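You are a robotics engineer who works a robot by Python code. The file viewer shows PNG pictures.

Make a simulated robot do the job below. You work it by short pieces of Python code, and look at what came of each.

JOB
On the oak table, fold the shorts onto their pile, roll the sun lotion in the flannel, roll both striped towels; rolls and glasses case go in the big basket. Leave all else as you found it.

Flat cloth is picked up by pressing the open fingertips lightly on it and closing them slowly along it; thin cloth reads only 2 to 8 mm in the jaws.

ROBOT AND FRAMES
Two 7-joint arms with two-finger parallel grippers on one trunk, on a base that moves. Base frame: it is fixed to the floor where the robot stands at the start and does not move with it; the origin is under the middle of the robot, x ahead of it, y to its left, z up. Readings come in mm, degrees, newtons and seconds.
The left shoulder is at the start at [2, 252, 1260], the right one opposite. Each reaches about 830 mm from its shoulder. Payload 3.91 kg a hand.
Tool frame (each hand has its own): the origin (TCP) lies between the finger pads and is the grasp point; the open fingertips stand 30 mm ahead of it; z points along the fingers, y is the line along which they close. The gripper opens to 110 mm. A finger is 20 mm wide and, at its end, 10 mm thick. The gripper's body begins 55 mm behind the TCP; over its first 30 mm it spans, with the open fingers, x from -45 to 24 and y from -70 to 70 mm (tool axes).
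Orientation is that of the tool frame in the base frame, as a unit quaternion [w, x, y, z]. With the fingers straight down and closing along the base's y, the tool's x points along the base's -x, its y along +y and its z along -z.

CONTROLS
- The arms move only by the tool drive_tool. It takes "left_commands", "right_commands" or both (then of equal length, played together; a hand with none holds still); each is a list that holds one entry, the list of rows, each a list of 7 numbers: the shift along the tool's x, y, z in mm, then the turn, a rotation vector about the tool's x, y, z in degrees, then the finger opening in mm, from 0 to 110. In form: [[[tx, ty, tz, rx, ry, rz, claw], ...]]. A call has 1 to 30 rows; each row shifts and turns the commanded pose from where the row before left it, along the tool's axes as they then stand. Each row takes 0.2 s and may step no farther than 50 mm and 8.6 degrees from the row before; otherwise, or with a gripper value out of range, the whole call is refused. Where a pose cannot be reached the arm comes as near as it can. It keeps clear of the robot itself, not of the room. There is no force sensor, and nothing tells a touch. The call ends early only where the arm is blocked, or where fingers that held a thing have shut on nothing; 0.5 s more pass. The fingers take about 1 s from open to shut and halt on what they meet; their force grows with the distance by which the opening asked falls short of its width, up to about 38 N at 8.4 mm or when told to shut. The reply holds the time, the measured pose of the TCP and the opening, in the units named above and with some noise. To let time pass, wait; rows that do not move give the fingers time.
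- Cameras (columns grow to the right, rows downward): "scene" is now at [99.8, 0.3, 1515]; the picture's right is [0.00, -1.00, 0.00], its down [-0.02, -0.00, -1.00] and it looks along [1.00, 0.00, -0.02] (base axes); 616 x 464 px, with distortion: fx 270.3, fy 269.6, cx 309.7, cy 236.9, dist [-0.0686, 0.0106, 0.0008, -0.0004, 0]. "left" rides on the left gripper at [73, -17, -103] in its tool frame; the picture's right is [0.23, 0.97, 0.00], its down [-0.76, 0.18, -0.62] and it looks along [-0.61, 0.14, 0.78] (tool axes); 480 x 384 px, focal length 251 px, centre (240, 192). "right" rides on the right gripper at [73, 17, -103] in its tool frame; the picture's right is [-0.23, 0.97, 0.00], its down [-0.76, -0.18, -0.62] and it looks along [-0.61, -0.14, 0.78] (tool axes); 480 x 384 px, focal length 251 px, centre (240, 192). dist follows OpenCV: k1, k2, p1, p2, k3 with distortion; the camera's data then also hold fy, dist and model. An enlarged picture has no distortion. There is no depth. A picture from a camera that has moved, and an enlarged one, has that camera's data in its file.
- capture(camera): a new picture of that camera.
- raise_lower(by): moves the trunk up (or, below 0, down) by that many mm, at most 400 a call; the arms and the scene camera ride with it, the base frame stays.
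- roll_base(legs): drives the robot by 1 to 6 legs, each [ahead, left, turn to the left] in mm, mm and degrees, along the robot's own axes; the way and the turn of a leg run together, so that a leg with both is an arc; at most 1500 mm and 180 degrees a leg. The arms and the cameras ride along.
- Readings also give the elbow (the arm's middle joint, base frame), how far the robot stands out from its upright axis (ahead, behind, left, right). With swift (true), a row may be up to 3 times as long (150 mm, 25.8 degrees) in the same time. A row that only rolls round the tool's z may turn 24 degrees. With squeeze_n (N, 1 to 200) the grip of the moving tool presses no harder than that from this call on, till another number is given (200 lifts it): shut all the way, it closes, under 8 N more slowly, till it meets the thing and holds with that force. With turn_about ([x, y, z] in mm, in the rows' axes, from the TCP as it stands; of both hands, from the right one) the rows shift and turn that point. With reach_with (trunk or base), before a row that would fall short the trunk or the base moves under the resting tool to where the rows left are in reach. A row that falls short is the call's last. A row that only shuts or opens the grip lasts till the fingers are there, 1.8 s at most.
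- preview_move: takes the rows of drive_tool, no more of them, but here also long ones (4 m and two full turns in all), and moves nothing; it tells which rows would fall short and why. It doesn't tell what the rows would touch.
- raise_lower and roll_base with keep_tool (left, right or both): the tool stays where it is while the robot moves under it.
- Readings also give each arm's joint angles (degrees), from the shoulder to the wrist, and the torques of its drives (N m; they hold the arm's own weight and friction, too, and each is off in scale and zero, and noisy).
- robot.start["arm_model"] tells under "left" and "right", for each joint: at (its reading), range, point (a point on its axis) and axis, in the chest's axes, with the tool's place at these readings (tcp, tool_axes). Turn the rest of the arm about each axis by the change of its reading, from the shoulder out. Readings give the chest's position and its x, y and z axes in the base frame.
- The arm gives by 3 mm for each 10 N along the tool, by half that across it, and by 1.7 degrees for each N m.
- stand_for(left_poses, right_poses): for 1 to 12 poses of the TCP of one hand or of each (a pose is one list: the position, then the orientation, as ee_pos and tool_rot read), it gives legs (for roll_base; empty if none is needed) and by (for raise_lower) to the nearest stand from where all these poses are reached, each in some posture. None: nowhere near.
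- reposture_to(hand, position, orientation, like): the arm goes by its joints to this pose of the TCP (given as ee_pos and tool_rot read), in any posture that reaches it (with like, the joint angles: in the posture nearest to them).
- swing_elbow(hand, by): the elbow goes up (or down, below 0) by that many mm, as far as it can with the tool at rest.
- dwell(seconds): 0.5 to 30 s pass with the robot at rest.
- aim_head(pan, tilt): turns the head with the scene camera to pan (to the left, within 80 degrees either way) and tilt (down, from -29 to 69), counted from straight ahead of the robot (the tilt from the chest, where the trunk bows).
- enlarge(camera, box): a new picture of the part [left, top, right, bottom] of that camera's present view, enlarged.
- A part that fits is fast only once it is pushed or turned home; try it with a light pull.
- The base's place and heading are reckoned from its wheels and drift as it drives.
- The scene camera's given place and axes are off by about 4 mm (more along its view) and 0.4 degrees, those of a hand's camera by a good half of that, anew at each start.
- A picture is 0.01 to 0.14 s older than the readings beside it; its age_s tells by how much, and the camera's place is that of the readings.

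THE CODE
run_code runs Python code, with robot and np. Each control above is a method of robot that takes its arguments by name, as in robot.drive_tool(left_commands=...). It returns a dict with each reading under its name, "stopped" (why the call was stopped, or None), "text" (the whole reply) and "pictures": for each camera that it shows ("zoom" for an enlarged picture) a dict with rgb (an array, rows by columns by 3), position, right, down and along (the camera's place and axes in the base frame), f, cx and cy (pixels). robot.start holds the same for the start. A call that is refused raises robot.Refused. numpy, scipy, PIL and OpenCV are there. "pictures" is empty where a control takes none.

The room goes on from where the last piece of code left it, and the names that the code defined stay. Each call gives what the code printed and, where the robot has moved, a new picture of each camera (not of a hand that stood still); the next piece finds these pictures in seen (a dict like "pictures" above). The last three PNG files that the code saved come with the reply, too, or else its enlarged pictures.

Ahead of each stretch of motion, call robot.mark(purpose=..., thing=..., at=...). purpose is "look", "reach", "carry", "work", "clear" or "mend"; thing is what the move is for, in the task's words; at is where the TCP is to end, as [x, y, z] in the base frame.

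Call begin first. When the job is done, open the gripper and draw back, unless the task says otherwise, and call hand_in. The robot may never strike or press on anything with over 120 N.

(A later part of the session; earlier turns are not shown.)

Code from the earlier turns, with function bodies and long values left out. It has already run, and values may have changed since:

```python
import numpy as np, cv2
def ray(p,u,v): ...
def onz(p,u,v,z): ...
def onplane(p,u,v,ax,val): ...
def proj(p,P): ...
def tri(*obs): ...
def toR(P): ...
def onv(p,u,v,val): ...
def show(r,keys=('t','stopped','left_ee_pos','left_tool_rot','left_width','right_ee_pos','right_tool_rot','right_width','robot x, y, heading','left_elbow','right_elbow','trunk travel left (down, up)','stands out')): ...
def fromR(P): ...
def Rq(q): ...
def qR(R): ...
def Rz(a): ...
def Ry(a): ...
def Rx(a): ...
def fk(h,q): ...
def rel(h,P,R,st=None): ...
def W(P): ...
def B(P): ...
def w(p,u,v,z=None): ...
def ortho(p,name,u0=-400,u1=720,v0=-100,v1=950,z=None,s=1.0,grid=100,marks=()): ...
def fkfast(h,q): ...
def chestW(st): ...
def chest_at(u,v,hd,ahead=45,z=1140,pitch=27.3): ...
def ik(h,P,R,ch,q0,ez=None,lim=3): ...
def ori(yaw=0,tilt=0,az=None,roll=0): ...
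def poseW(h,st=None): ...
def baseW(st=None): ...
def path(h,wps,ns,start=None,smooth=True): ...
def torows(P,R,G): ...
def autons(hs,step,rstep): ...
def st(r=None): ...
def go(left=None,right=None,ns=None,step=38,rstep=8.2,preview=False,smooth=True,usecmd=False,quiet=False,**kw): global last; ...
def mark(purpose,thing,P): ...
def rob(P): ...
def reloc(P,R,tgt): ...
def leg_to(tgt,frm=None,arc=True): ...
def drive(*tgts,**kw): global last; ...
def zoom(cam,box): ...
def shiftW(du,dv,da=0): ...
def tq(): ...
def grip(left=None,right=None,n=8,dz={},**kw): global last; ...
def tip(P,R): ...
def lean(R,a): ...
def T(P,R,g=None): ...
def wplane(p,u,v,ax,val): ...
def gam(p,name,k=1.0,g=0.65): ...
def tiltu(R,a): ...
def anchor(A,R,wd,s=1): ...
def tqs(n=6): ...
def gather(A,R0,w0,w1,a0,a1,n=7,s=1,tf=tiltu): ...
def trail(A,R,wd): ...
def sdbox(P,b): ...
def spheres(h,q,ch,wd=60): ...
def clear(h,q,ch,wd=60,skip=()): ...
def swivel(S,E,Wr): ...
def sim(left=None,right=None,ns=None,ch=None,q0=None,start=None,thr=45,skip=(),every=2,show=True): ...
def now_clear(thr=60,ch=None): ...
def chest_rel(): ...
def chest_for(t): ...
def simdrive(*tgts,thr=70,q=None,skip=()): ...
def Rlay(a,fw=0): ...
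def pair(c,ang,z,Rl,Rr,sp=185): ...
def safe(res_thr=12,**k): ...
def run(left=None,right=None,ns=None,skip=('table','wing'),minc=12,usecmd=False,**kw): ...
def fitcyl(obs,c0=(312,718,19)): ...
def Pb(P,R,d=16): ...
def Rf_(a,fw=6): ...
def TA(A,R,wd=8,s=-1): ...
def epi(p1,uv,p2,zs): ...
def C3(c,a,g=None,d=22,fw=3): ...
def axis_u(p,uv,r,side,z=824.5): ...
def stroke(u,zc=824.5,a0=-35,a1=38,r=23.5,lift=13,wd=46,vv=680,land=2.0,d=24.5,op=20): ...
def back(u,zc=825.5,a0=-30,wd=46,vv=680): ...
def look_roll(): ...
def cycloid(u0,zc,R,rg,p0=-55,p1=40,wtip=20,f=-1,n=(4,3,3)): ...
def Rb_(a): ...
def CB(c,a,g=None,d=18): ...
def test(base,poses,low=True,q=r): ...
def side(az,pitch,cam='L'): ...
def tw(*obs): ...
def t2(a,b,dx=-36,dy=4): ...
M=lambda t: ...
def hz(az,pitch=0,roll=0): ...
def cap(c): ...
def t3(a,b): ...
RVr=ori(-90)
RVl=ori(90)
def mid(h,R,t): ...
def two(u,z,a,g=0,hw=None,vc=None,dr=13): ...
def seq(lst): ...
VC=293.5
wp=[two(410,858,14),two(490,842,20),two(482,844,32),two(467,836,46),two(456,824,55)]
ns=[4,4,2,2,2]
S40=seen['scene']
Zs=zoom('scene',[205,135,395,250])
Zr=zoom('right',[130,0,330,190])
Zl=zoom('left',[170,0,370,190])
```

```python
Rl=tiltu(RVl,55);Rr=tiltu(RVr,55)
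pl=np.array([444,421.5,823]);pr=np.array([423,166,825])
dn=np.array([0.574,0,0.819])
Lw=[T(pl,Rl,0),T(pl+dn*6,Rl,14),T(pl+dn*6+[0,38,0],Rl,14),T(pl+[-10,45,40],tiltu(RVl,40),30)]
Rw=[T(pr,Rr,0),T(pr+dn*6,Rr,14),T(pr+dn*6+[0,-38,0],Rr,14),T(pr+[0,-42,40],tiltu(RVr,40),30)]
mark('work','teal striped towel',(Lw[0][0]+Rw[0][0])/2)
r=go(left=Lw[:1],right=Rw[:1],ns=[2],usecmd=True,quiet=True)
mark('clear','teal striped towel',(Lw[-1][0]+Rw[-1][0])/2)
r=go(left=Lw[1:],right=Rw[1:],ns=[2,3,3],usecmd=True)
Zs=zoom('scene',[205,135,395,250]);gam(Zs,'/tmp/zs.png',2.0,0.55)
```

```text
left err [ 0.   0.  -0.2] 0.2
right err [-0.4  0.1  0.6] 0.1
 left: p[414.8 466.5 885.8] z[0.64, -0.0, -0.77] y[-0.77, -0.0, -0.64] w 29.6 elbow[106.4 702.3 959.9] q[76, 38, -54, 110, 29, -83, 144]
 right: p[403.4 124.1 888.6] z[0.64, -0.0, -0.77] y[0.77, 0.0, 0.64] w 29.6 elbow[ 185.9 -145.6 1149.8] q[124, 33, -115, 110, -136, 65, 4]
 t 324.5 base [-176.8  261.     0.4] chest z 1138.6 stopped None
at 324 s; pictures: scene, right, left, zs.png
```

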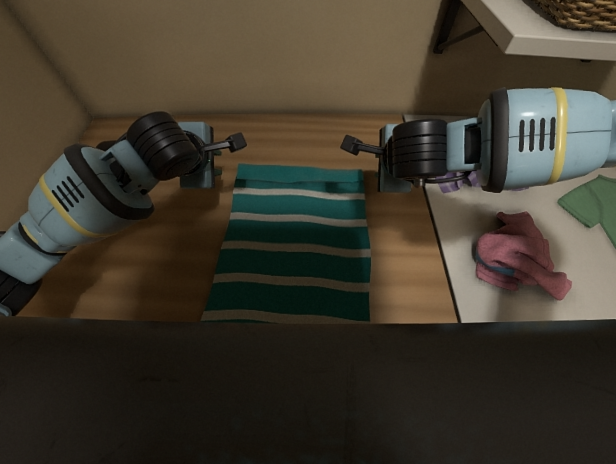

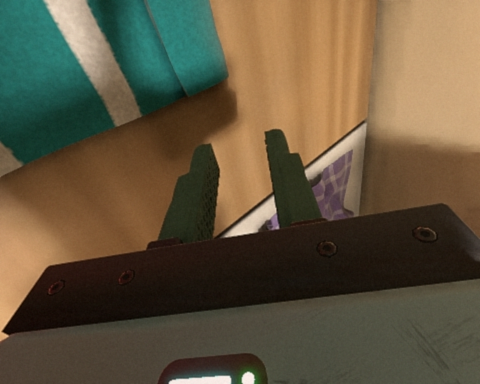

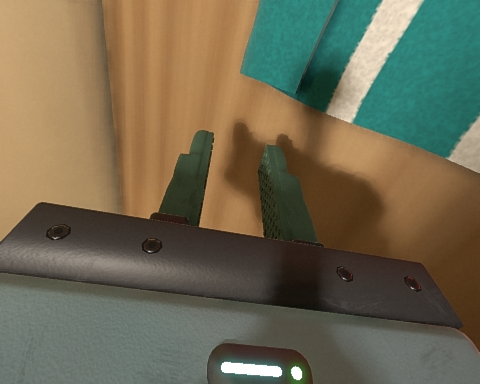

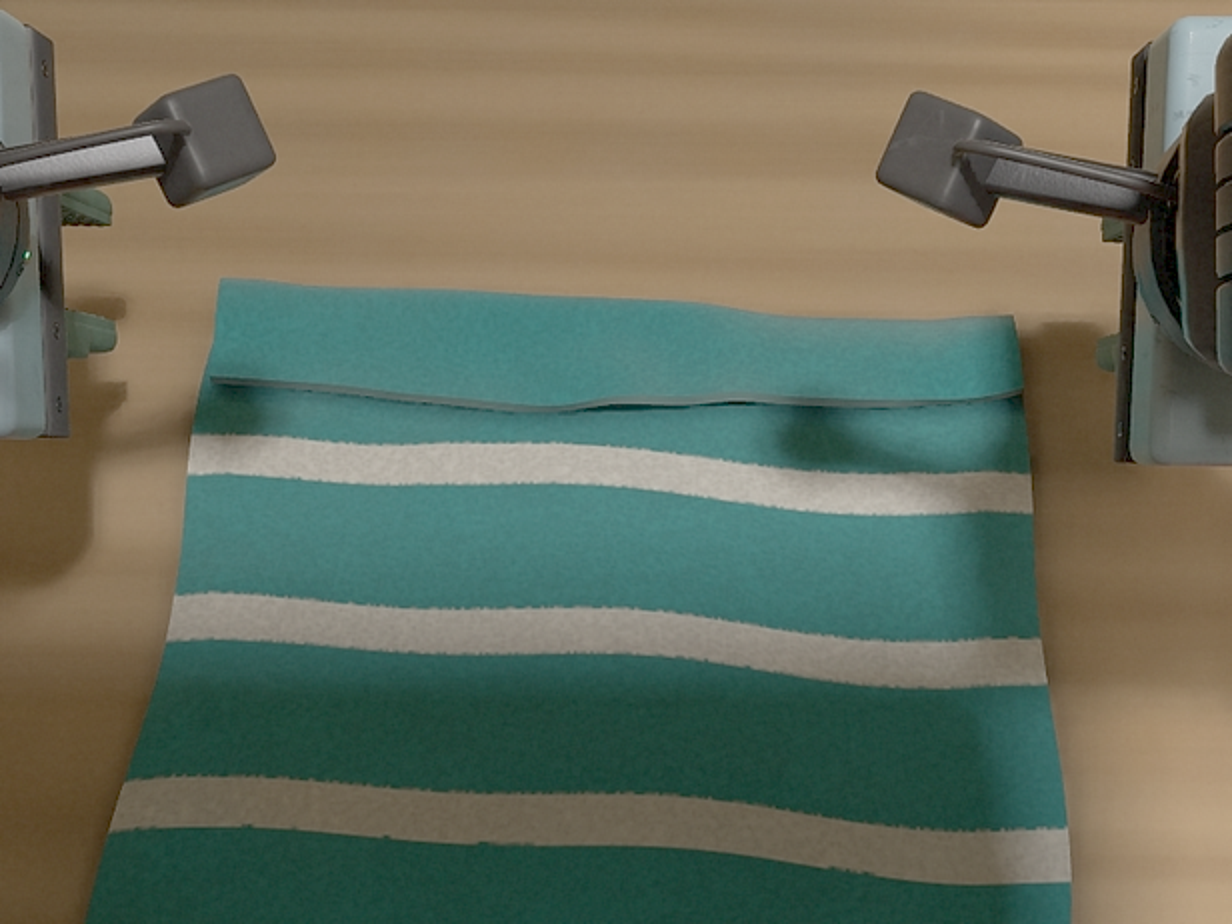

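```python
S41=seen['scene'];HL=seen['left'];HR=seen['right']
Zr=zoom('right',[110,0,260,130]);Zl=zoom('left',[215,10,365,130])
gam(Zr,'/tmp/zr.png',1.6,0.7);gam(Zl,'/tmp/zl.png',1.6,0.8)
print('L apex',tw((Zs,110,140),(HL,241,72)),'L edge',tw((Zs,105,190),(HL,295,92)),'stripe',tw((Zs,95,218),(HL,326,111)))
print('R apex',tw((Zs,506,158),(HR,228,77)),'R edge',tw((Zs,511,196),(HR,187,95)),'stripe',tw((Zs,515,237),(HR,141,116)))
```

```text
L apex (array([477. , 436.6, 821.2]), [0.2, 0.2]) L edge (array([436.1, 436.1, 812.6]), [0.1, 0.1]) stripe (array([412. , 439.9, 810.1]), [0.6, 0.6])
R apex (array([456.1, 150. , 824.7]), [3.8, 3.8]) R edge (array([424.1, 149.1, 820.3]), [4.1, 4.1]) stripe (array([392.2, 147.9, 814.3]), [3.8, 3.8])
at 324 s; pictures: zr.png, zl.png
```

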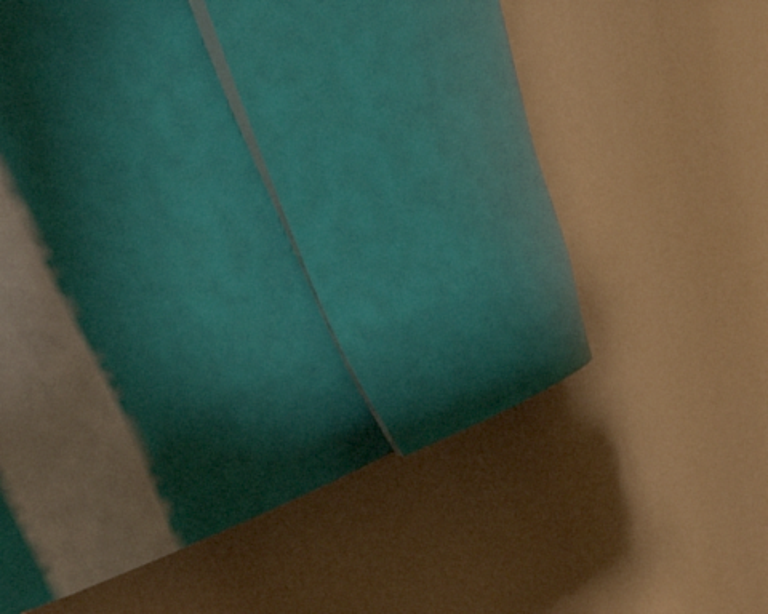

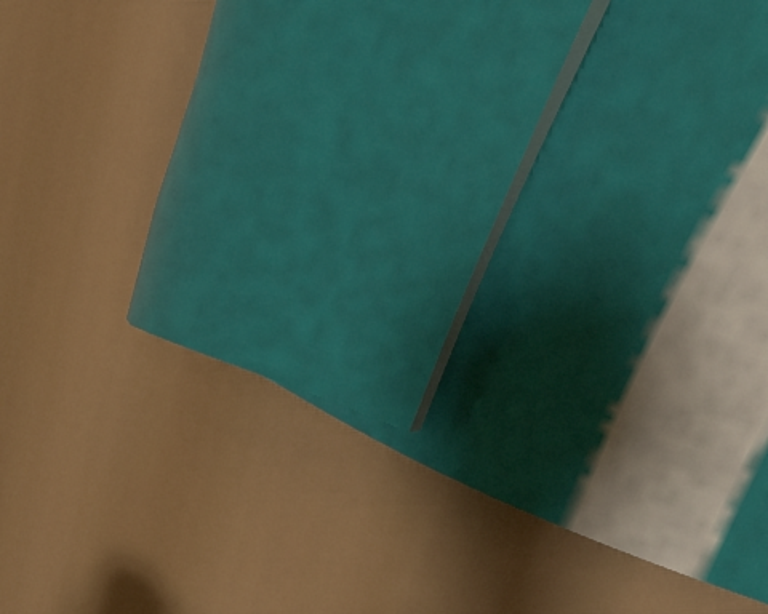

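```python
print('L cam',w(Zl,128/1.6,319/1.6,816),w(Zl,412/1.6,430/1.6,811),w(Zl,566/1.6,527/1.6,806),w(Zl,590/1.6,2/1.6,811))
print('scene',w(Zs,110,140,816),w(Zs,105,189,811),w(Zs,95,218,806))
print('R cam',w(Zr,591/1.6,357/1.6,816),w(Zr,404/1.6,455/1.6,811),w(Zr,183/1.6,546/1.6,806),w(Zr,200/1.6,2/1.6,811))
print('scene',w(Zs,506.5,158,816),w(Zs,511,195,811),w(Zs,515,237,806))
for x,ya,ye in[(360,288,386),(550,295,406),(700,302,400),(860,316,402)]:
    print(w(Zs,x/2,ya/2,816),w(Zs,x/2,ye/2,811))
```

```text
L cam [481.7 438.6 816. ] [436.  437.5 811. ] [413.  441.7 806. ] [433.5 389.9 811. ]
scene [482.3 438.4 816. ] [438.5 437.  811. ] [415.5 442.1 806. ]
R cam [461.8 152.2 816. ] [428.9 149.3 811. ] [394.9 149.4 806. ] [423.5 204.7 811. ]
scene [466.  143.6 816. ] [434.6 142.3 811. ] [400.  141.9 806. ]
[478.6 385.6 816. ] [435.  382.1 811. ]
[475.5 314.7 816. ] [426.  312.8 811. ]
[472.3 258.9 816. ] [429.2 258.9 811. ]
[465.7 200.  816. ] [428.6 201.2 811. ]
at 324 s; pictures: none, as the robot has not moved
```

```python
YAW=-3.7;LEAN=8
ORG={'left':np.array([476.5,381,0]),'right':np.array([461.,208,0])}   # apex of the first fold in each hand's own reckoning
DZ={'left':0,'right':0}
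def Rh(h,a):
    R0=lean(RVl,-LEAN) if h=='left' else lean(RVr,LEAN)
    return Rz(YAW)@tiltu(R0,a)
def hp(h,x,z,a,g,f=0,wd=None,y=0):
    """x along the towel from ORG (+ = away), f: +1 far fingertip pad, -1 near one, 0 middle; y outwards"""
    R=Rh(h,a);sg=1 if h=='left' else -1
    A=ORG[h]+Rz(YAW)@np.array([x,sg*y,0])+[0,0,z+DZ[h]]
    wd=max(g,5) if wd is None else wd
    return (anchor(A,R,wd,-sg*f),R,g)
def both(lst): return {h:[hp(h,*a) for a in lst] for h in('left','right')}
print(Rh('left',0)[:,2],Rh('right',0)[:,2])
wp=both([(0,850,18,34,1,None,35),(3,826,0,34,1),(2.5,811.5,0,33,1)])
sim(**wp,ns=[4,4,2],thr=70,skip=('table',))
mark('reach','fold of the teal towel',(wp['left'][-1][0]+wp['right'][-1][0])/2)
r=run(**wp,ns=[4,4,2],minc=15,usecmd=True)
```

```text
[-0.  -0.1 -1. ] [ 0.   0.1 -1. ]
 sim left ikerr 0.0 q [92, 11, -53, 56, 58, -95, 120] elbow [ 193.7  557.9 1001.1] {}
 sim right ikerr 0.0 q [112, 12, -99, 59, -85, 72, -40] elbow [ 221.3  -25.3 1090.9] {'wshelf': (57, 'fore', 8)}
 sim left {}
 sim right {}
[4, 4, 2] every row is in reach
left err [ 0.7 -0.4  0.8] 0.3
right err [-0.4  0.7  1.3] 0.3
 left: p[463.5 385.7 842. ] z[-0.01, -0.14, -0.99] y[-1.0, 0.07, 0.0] w 32.5 elbow[ 194.9  558.  1004.2] q[92, 11, -54, 55, 59, -94, 120]
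 right: p[446.4 205.5 842.5] z[0.0, 0.14, -0.99] y[1.0, -0.06, -0.0] w 32.5 elbow[ 222.2  -23.6 1099.9] q[113, 11, -103, 59, -81, 70, -40]
 t 326.9 base [-176.8  261.     0.4] chest z 1139.2 stopped None
at 327 s; pictures: scene, right, left
```

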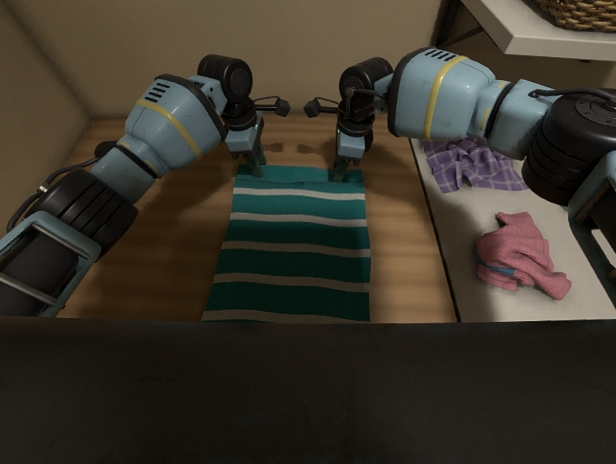

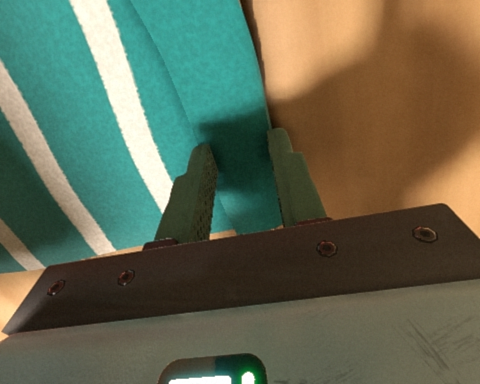

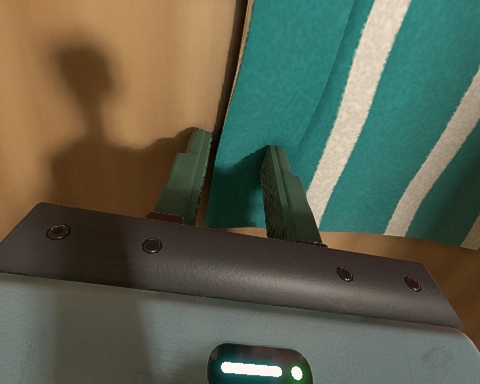

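```python
def look(bs=[205,135,395,250],bh=[150,70,330,214],k=1.6):
    global Zs,Zr,Zl
    Zs=zoom('scene',bs);Zr=zoom('right',bh);Zl=zoom('left',bh)
    gam(Zs,'/tmp/zs.png',2.0,0.55)
    im=np.hstack([Zl['rgb'],Zr['rgb']]);gam({'rgb':im},'/tmp/zh.png',k,0.7)
look()
```

```text
at 327 s; pictures: zs.png, zh.png
```

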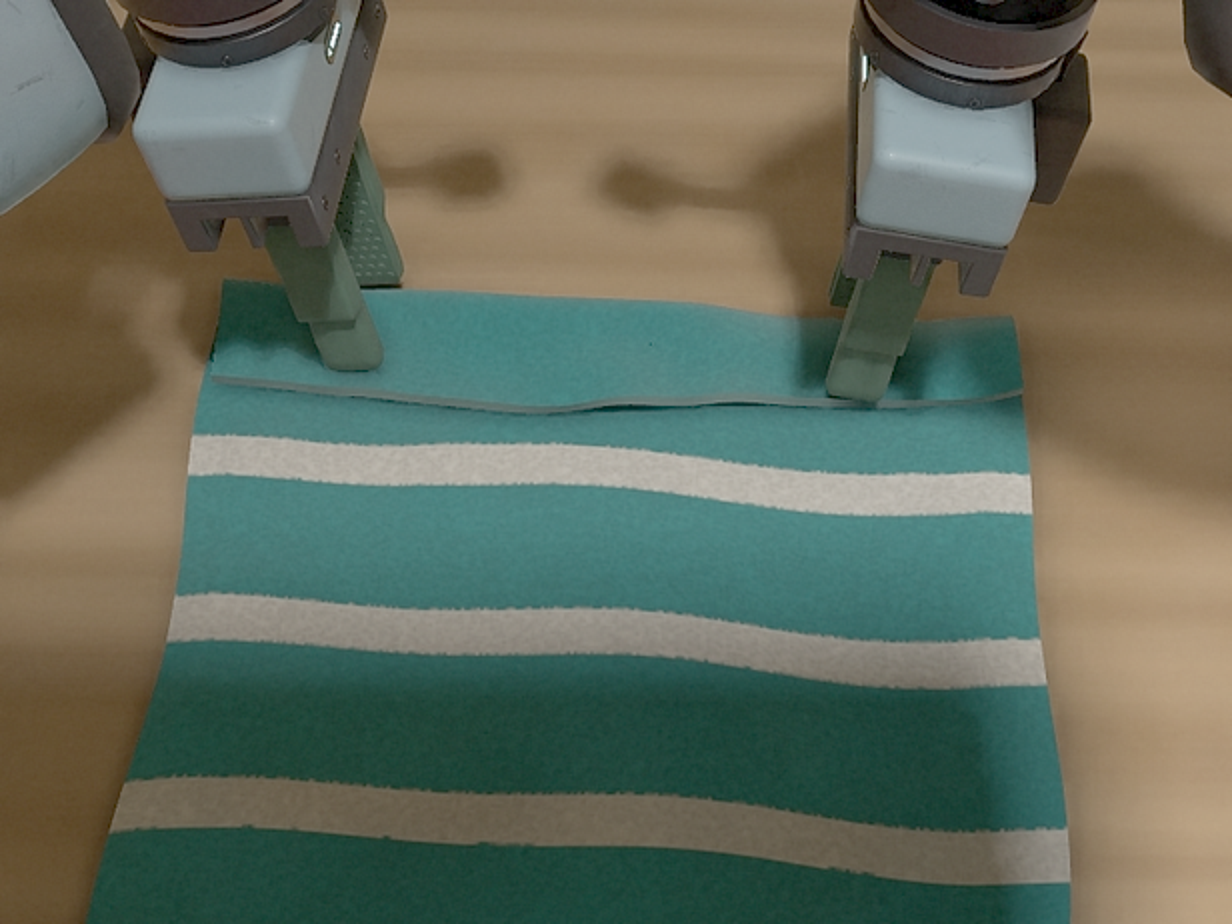

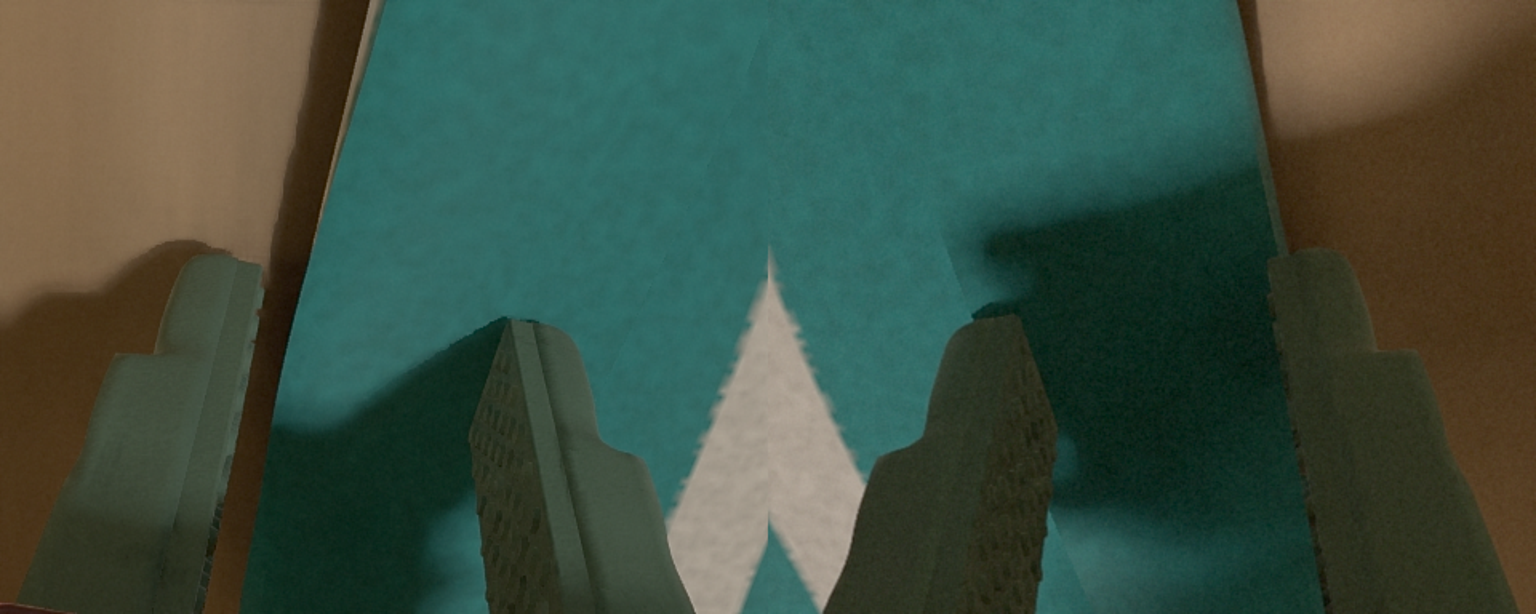

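```python
ORG['left'][0]-=4;DZ['right']=-3;DZ['left']=-0.7
wp=both([(2,811,0,29,1),(-3,811,0,9,1),(-4,811,0,0,1,7)])
mark('work','teal striped towel',(wp['left'][-1][0]+wp['right'][-1][0])/2)
r=go(**wp,ns=[1,5,2],usecmd=True)
look()
```

```text
left err [-0.4  0.3  2.2] 0.2
right err [0.1 0.7 4.1] 0.3
 left: p[464.8 386.  842.2] z[-0.01, -0.14, -0.99] y[-1.0, 0.06, 0.0] w 4.6 elbow[ 195.7  555.9 1004.9] q[92, 11, -54, 54, 59, -94, 120]
 right: p[453.3 205.1 841.8] z[0.01, 0.14, -0.99] y[1.0, -0.06, 0.0] w 3.2 elbow[ 222.9  -17.5 1098.2] q[113, 10, -102, 56, -81, 70, -42]
 t 333.9 base [-176.8  261.     0.4] chest z 1139.0 stopped None
at 334 s; pictures: scene, right, left, zs.png, zh.png
```

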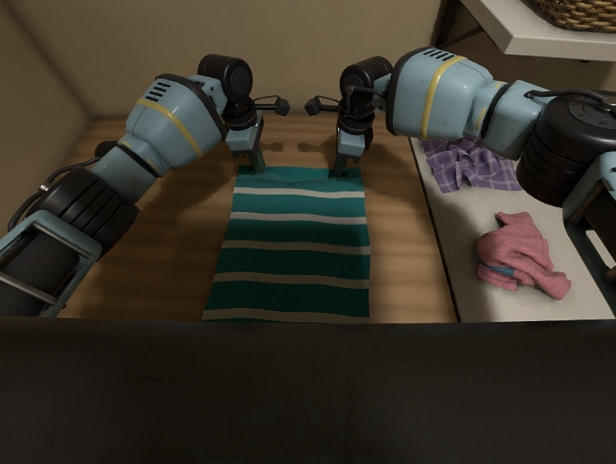

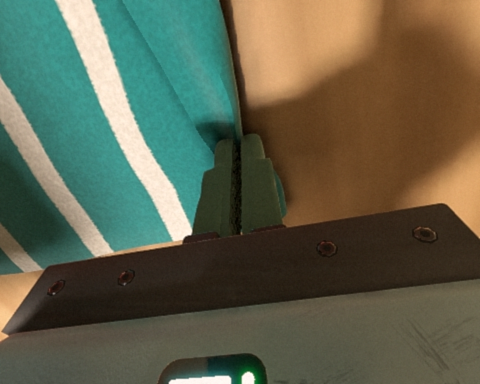

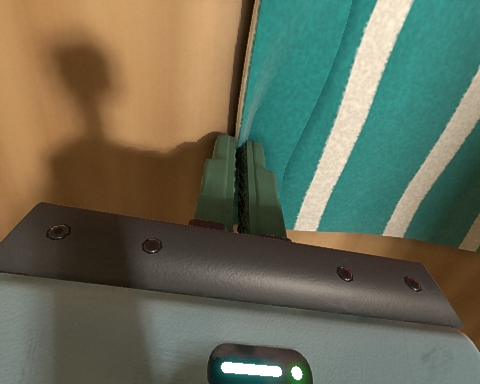

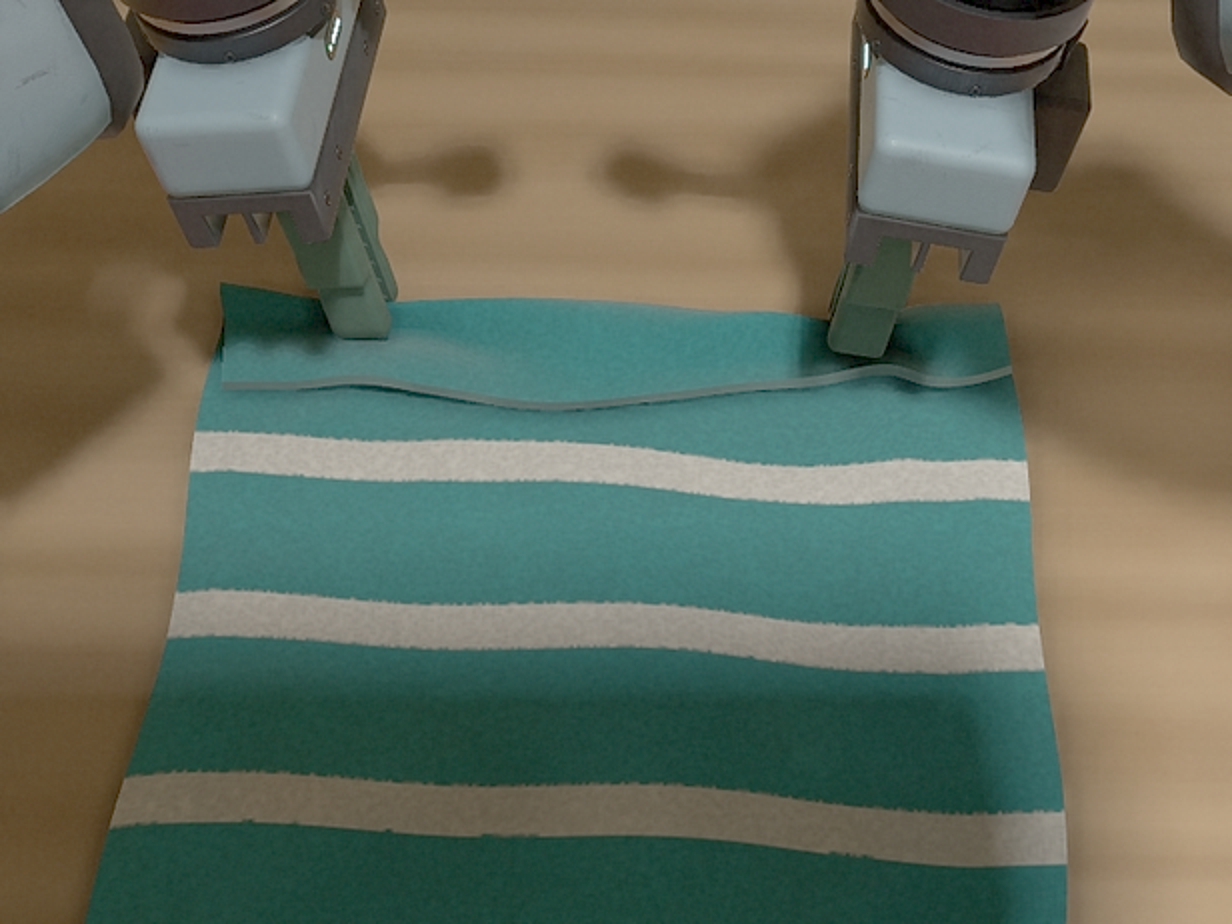

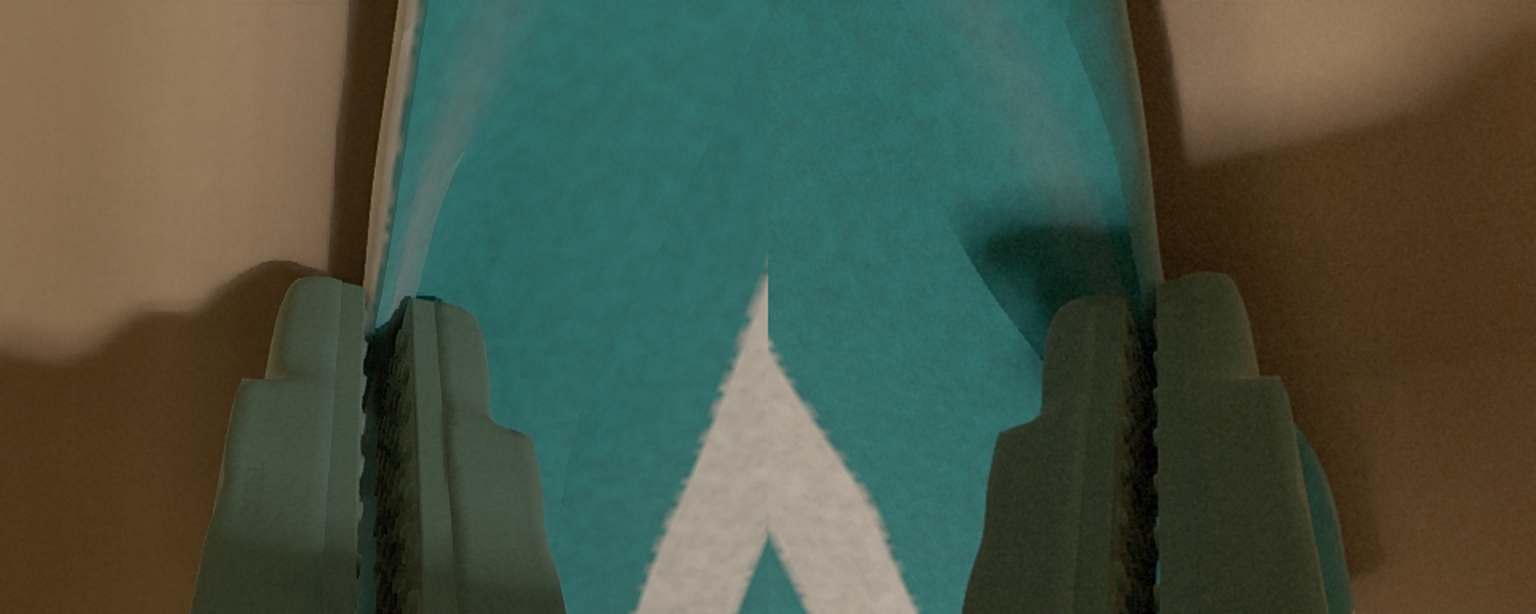

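```python
wp=both([(-9,824,6,0,0),(-16,834,18,0,0)])
r=go(**wp,ns=[2,2],usecmd=True)
look()
```

```text
left err [-0.7 -0.4  0.2] 0.2
right err [-1.3  0.8  0.8] 0.2
 left: p[447.  386.4 861.8] z[0.3, -0.16, -0.94] y[-0.95, 0.06, -0.31] w 4.3 elbow[166.2 618.4 976. ] q[85, 22, -55, 83, 50, -86, 131]
 right: p[434.3 206.3 860.1] z[0.31, 0.12, -0.94] y[0.95, -0.06, 0.31] w 2.9 elbow[ 216.4  -63.9 1133.9] q[120, 18, -110, 82, -100, 58, -18]
 t 335.2 base [-176.8  261.     0.4] chest z 1138.8 stopped None
at 335 s; pictures: scene, right, left, zs.png, zh.png
```

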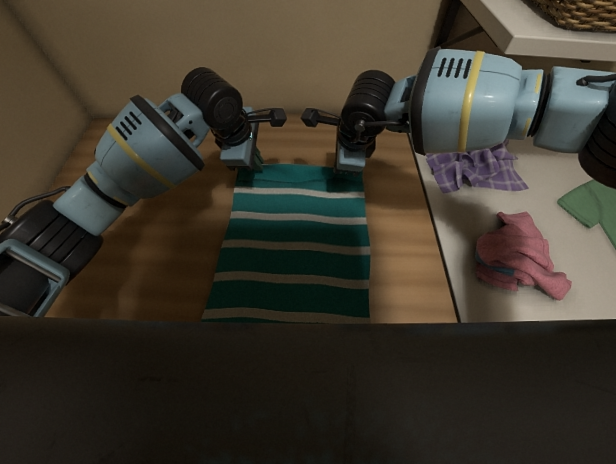

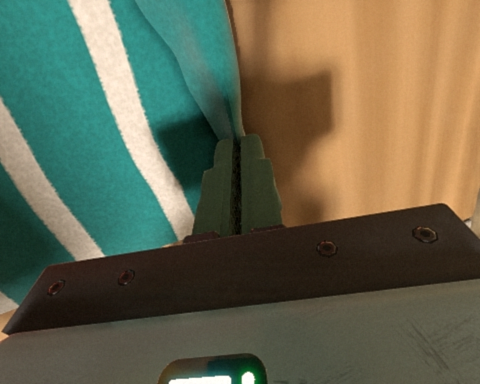

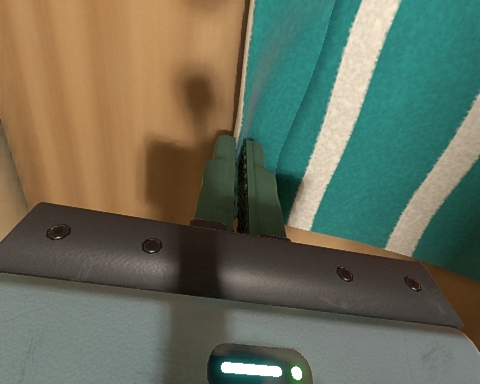

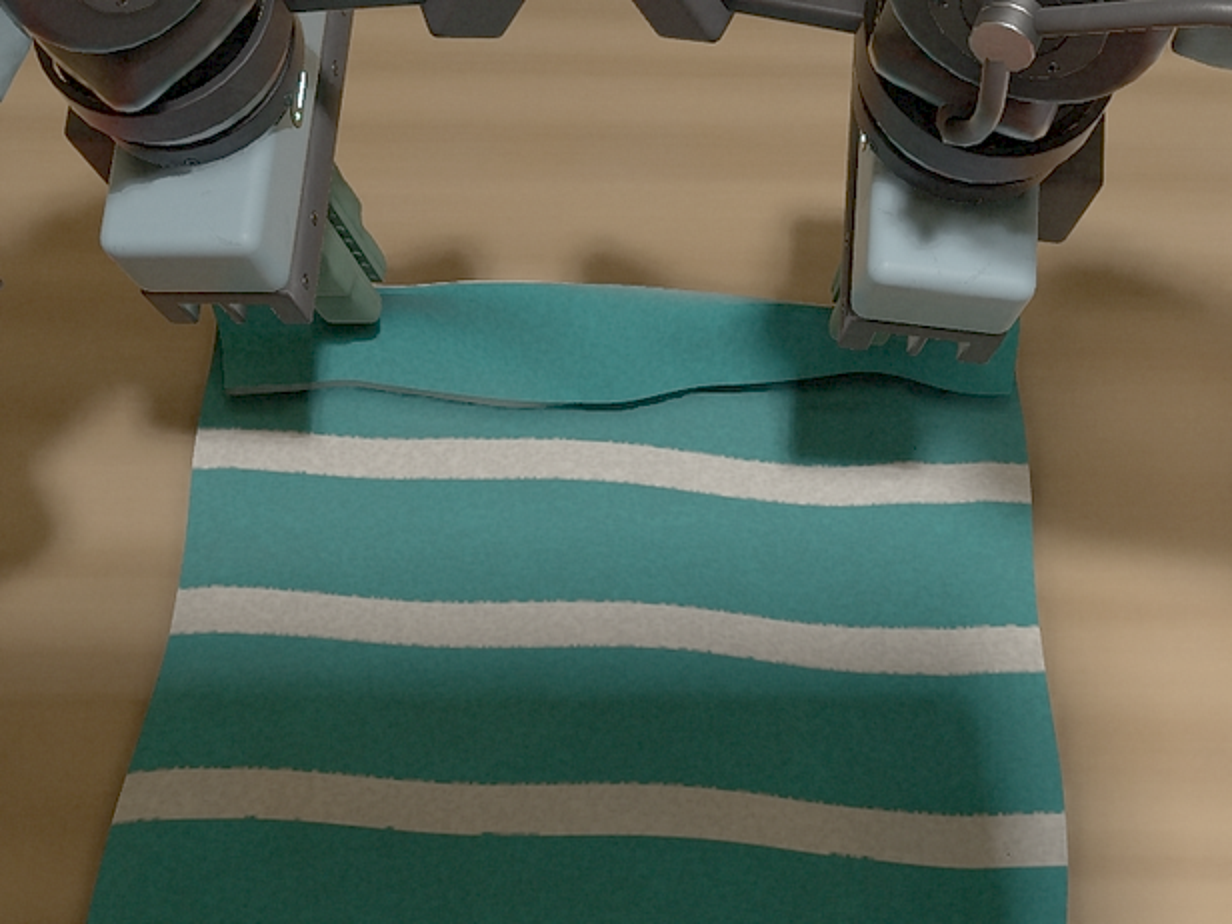

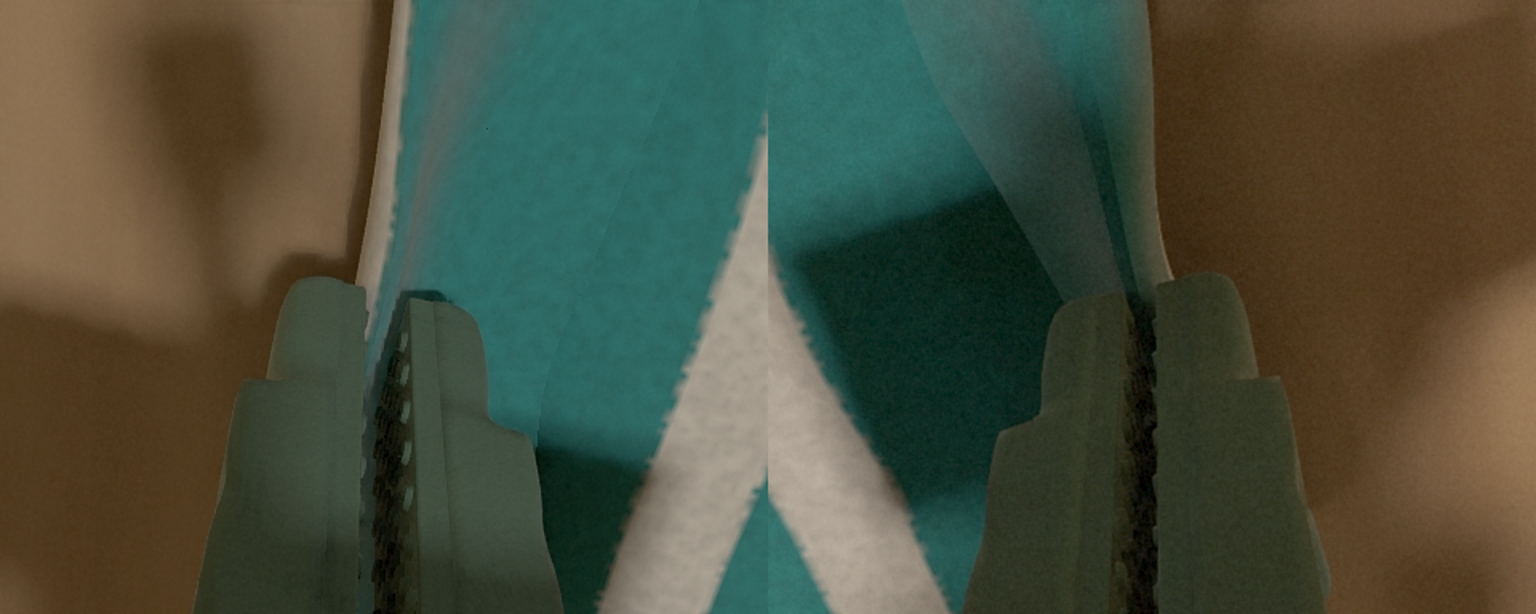

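```python
wp=both([(-22,850,26,0,0),(-35,848,38,0,0),(-49,838,47,0,0),(-62,827,52,0,0)])
r=go(**wp,ns=[2,2,2,2],usecmd=True)
look()
```

```text
left err [-0.5 -0.4  0.2] 0.3
right err [-1.1  0.4  0.8] 0.2
 left: p[387.1 390.3 844.8] z[0.77, -0.19, -0.61] y[-0.61, 0.04, -0.79] w 4.3 elbow[ 79.5 685.6 917. ] q[66, 35, -59, 114, 11, -67, 149]
 right: p[374.4 209.8 843.1] z[0.79, 0.09, -0.61] y[0.62, -0.04, 0.79] w 2.9 elbow[ 213.1  -76.1 1109.1] q[116, 20, -120, 110, -159, 72, 27]
 t 337.4 base [-176.8  261.     0.4] chest z 1140.1 stopped None
at 337 s; pictures: scene, right, left, zs.png, zh.png
```

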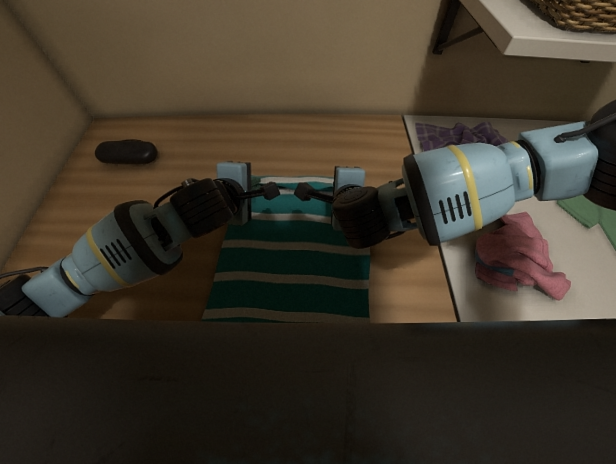

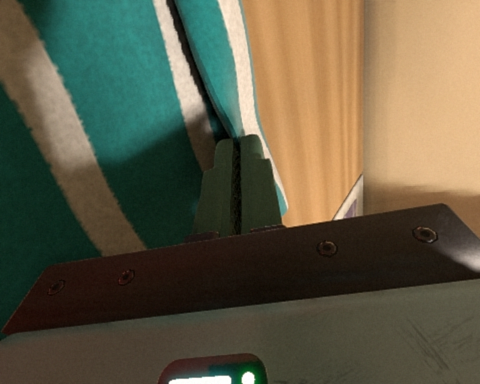

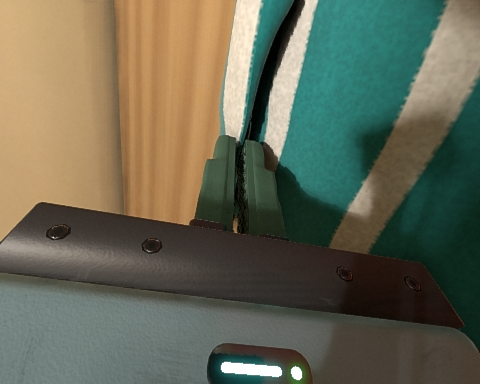

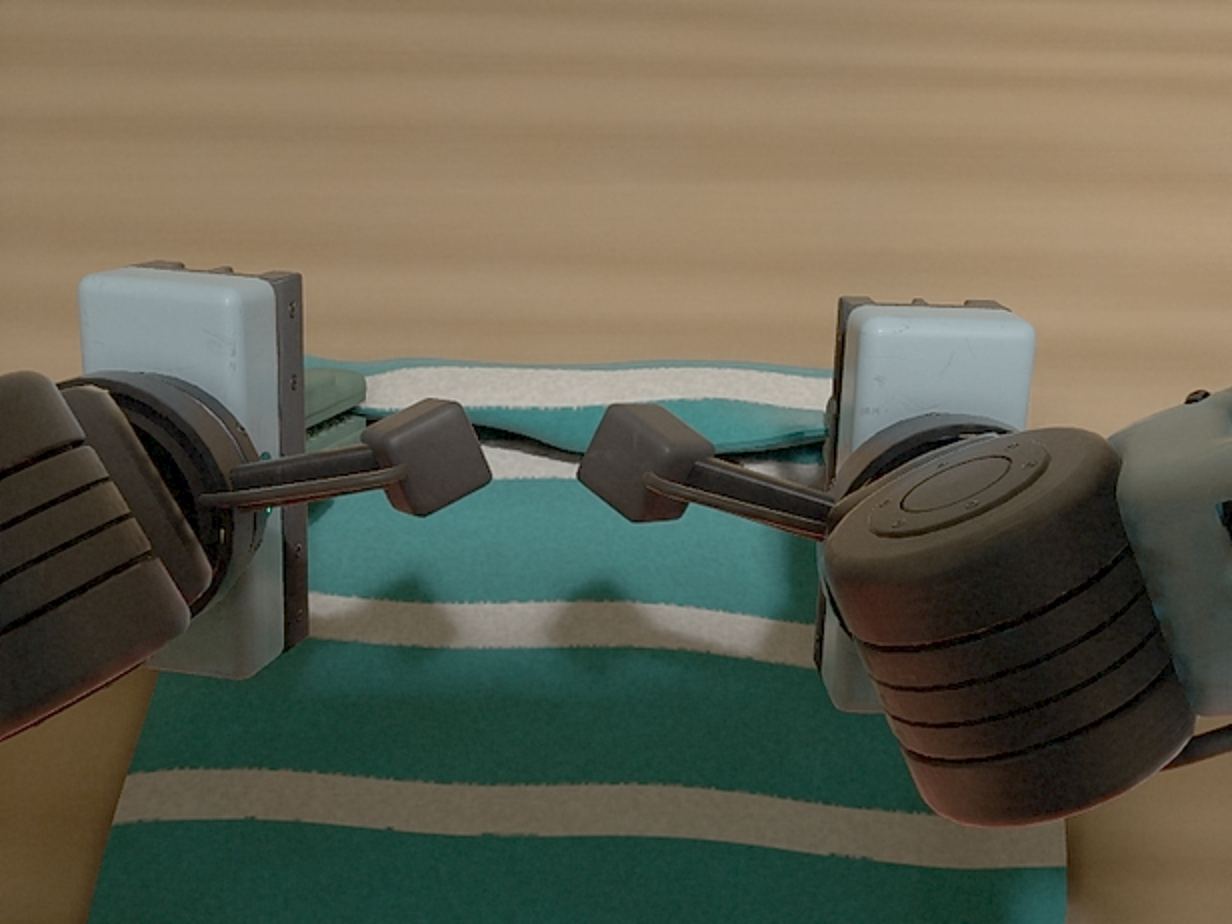

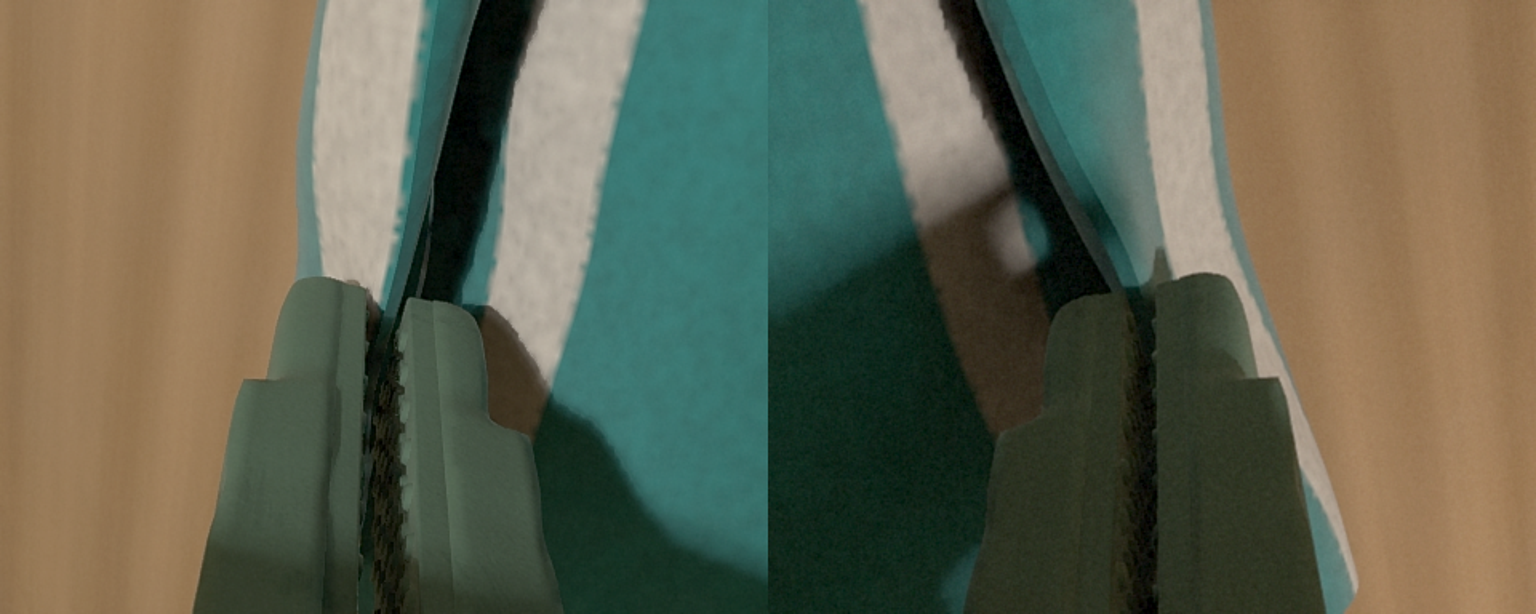

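```python
wp=both([(-64,823,52,12,-1),(-73,829,45,22,-1),(-52,852,12,60,0)])
mark('reach','core of the teal roll',(wp['left'][-1][0]+wp['right'][-1][0])/2)
r=go(**wp,ns=[2,1,4],usecmd=True)
look(bh=[110,20,370,228])
```

```text
left err [ 0.2 -0.1  0.2] 0.2
right err [-0.7  0.6  0.9] 0.1
 left: p[414.9 388.8 880.6] z[0.19, -0.15, -0.97] y[-0.98, 0.07, -0.2] w 60.3 elbow[165.7 625.6 980.1] q[86, 23, -53, 88, 56, -95, 134]
 right: p[402.  208.2 879. ] z[0.22, 0.13, -0.97] y[0.98, -0.06, 0.21] w 59.7 elbow[ 213.9  -72.9 1150.9] q[123, 20, -110, 87, -93, 61, -17]
 t 339.4 base [-176.7  260.9    0.4] chest z 1138.1 stopped None
at 339 s; pictures: scene, right, left, zs.png, zh.png
```

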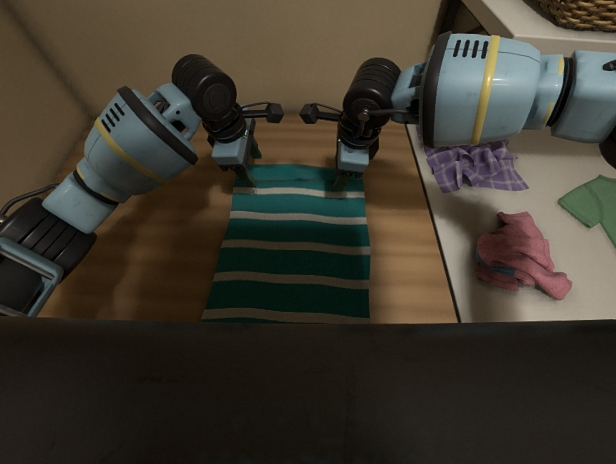

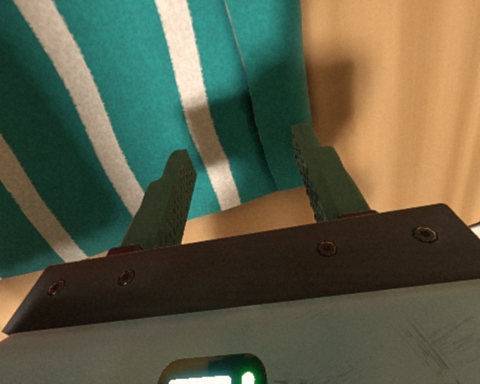

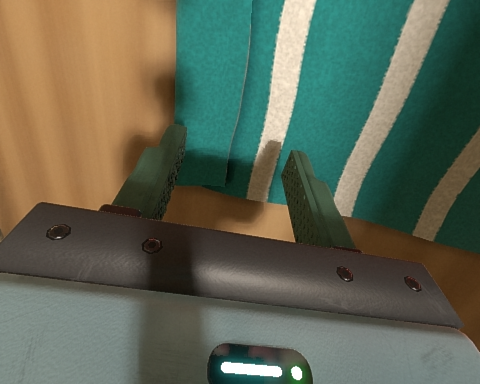

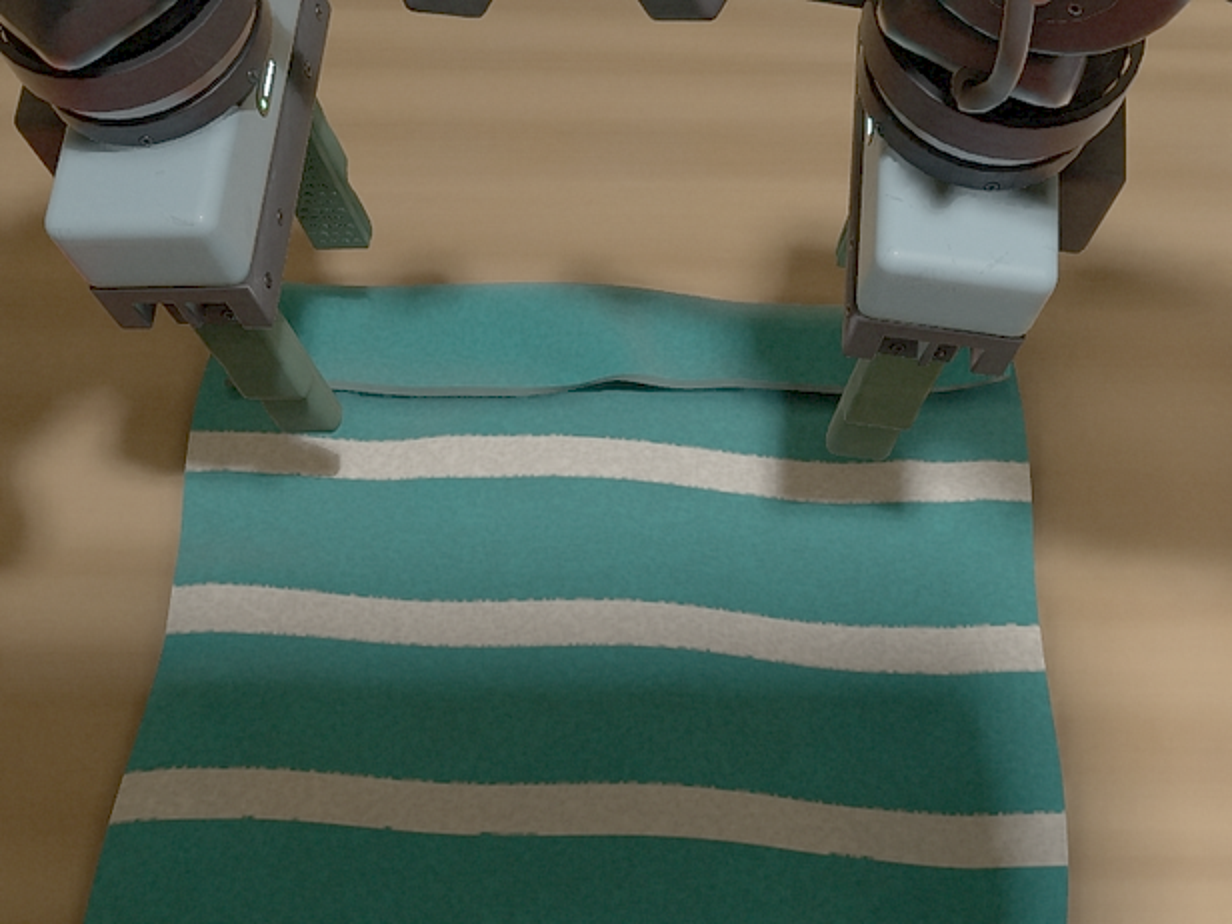

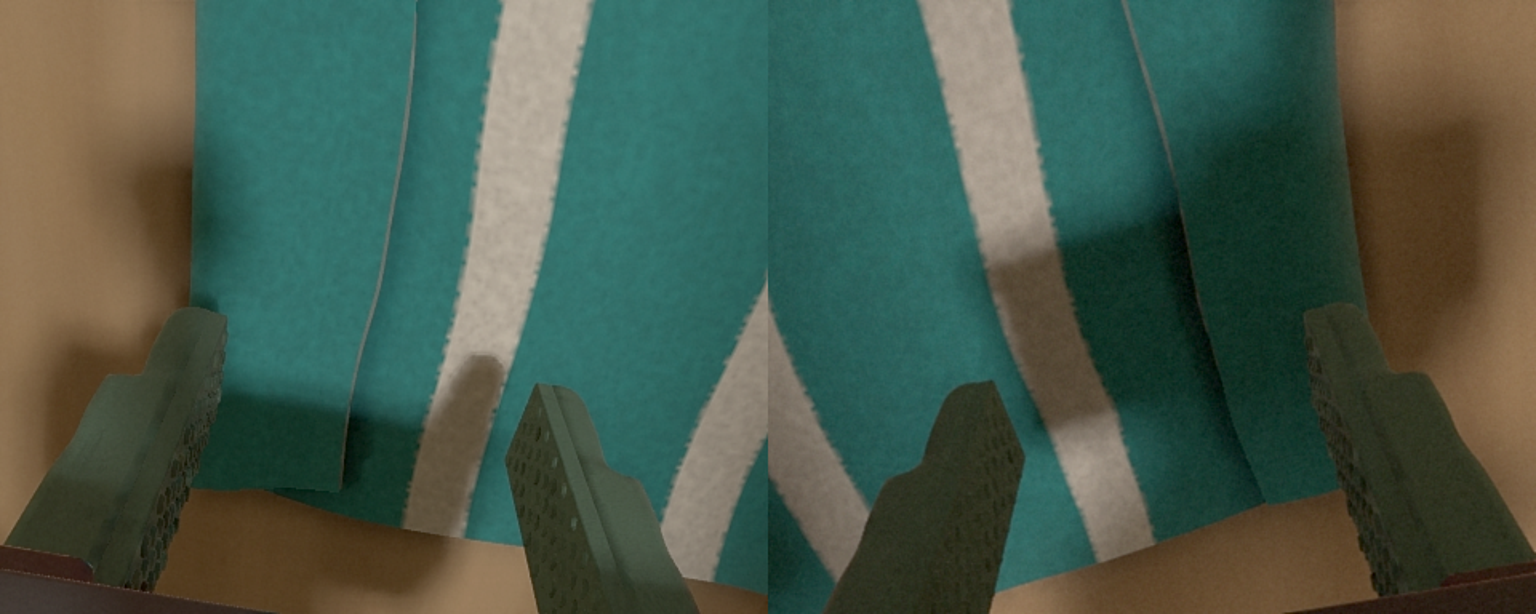

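```python
for x,ya,ye in[(360,287,389),(480,284,393),(600,284,381),(700,295,382),(830,305,389)]:
    print(w(Zs,x/2,ya/2,816),w(Zs,x/2,ye/2,811))
k=1.6
print('L',w(Zl,192/k,300/k,816),w(Zl,196/k,100/k,816),w(Zl,380/k,290/k,811),w(Zl,408/k,100/k,811))
print('R',w(Zr,(1362-768)/k,290/k,816),w(Zr,(1340-768)/k,100/k,816),w(Zr,(1197-768)/k,300/k,811),w(Zr,(1153-768)/k,100/k,811))
print(ORG)
```

```text
[478.9 385.5 816. ] [433.5 381.8 811. ]
[480.7 340.9 816. ] [431.8 338.2 811. ]
[481.  296.1 816. ] [437.8 295.  811. ]
[475.7 258.8 816. ] [437.6 258.8 811. ]
[470.9 210.7 816. ] [434.5 211.7 811. ]
L [475.7 385.5 816. ] [476.3 341.2 816. ] [429.9 374.8 811. ] [430.4 333.6 811. ]
R [468.  205.1 816. ] [469.6 247.6 816. ] [428.7 215.  811. ] [430.7 259.4 811. ]
{'left': array([472.5, 381. ,   0. ]), 'right': array([461., 208.,   0.])}
at 339 s; pictures: none, as the robot has not moved
```

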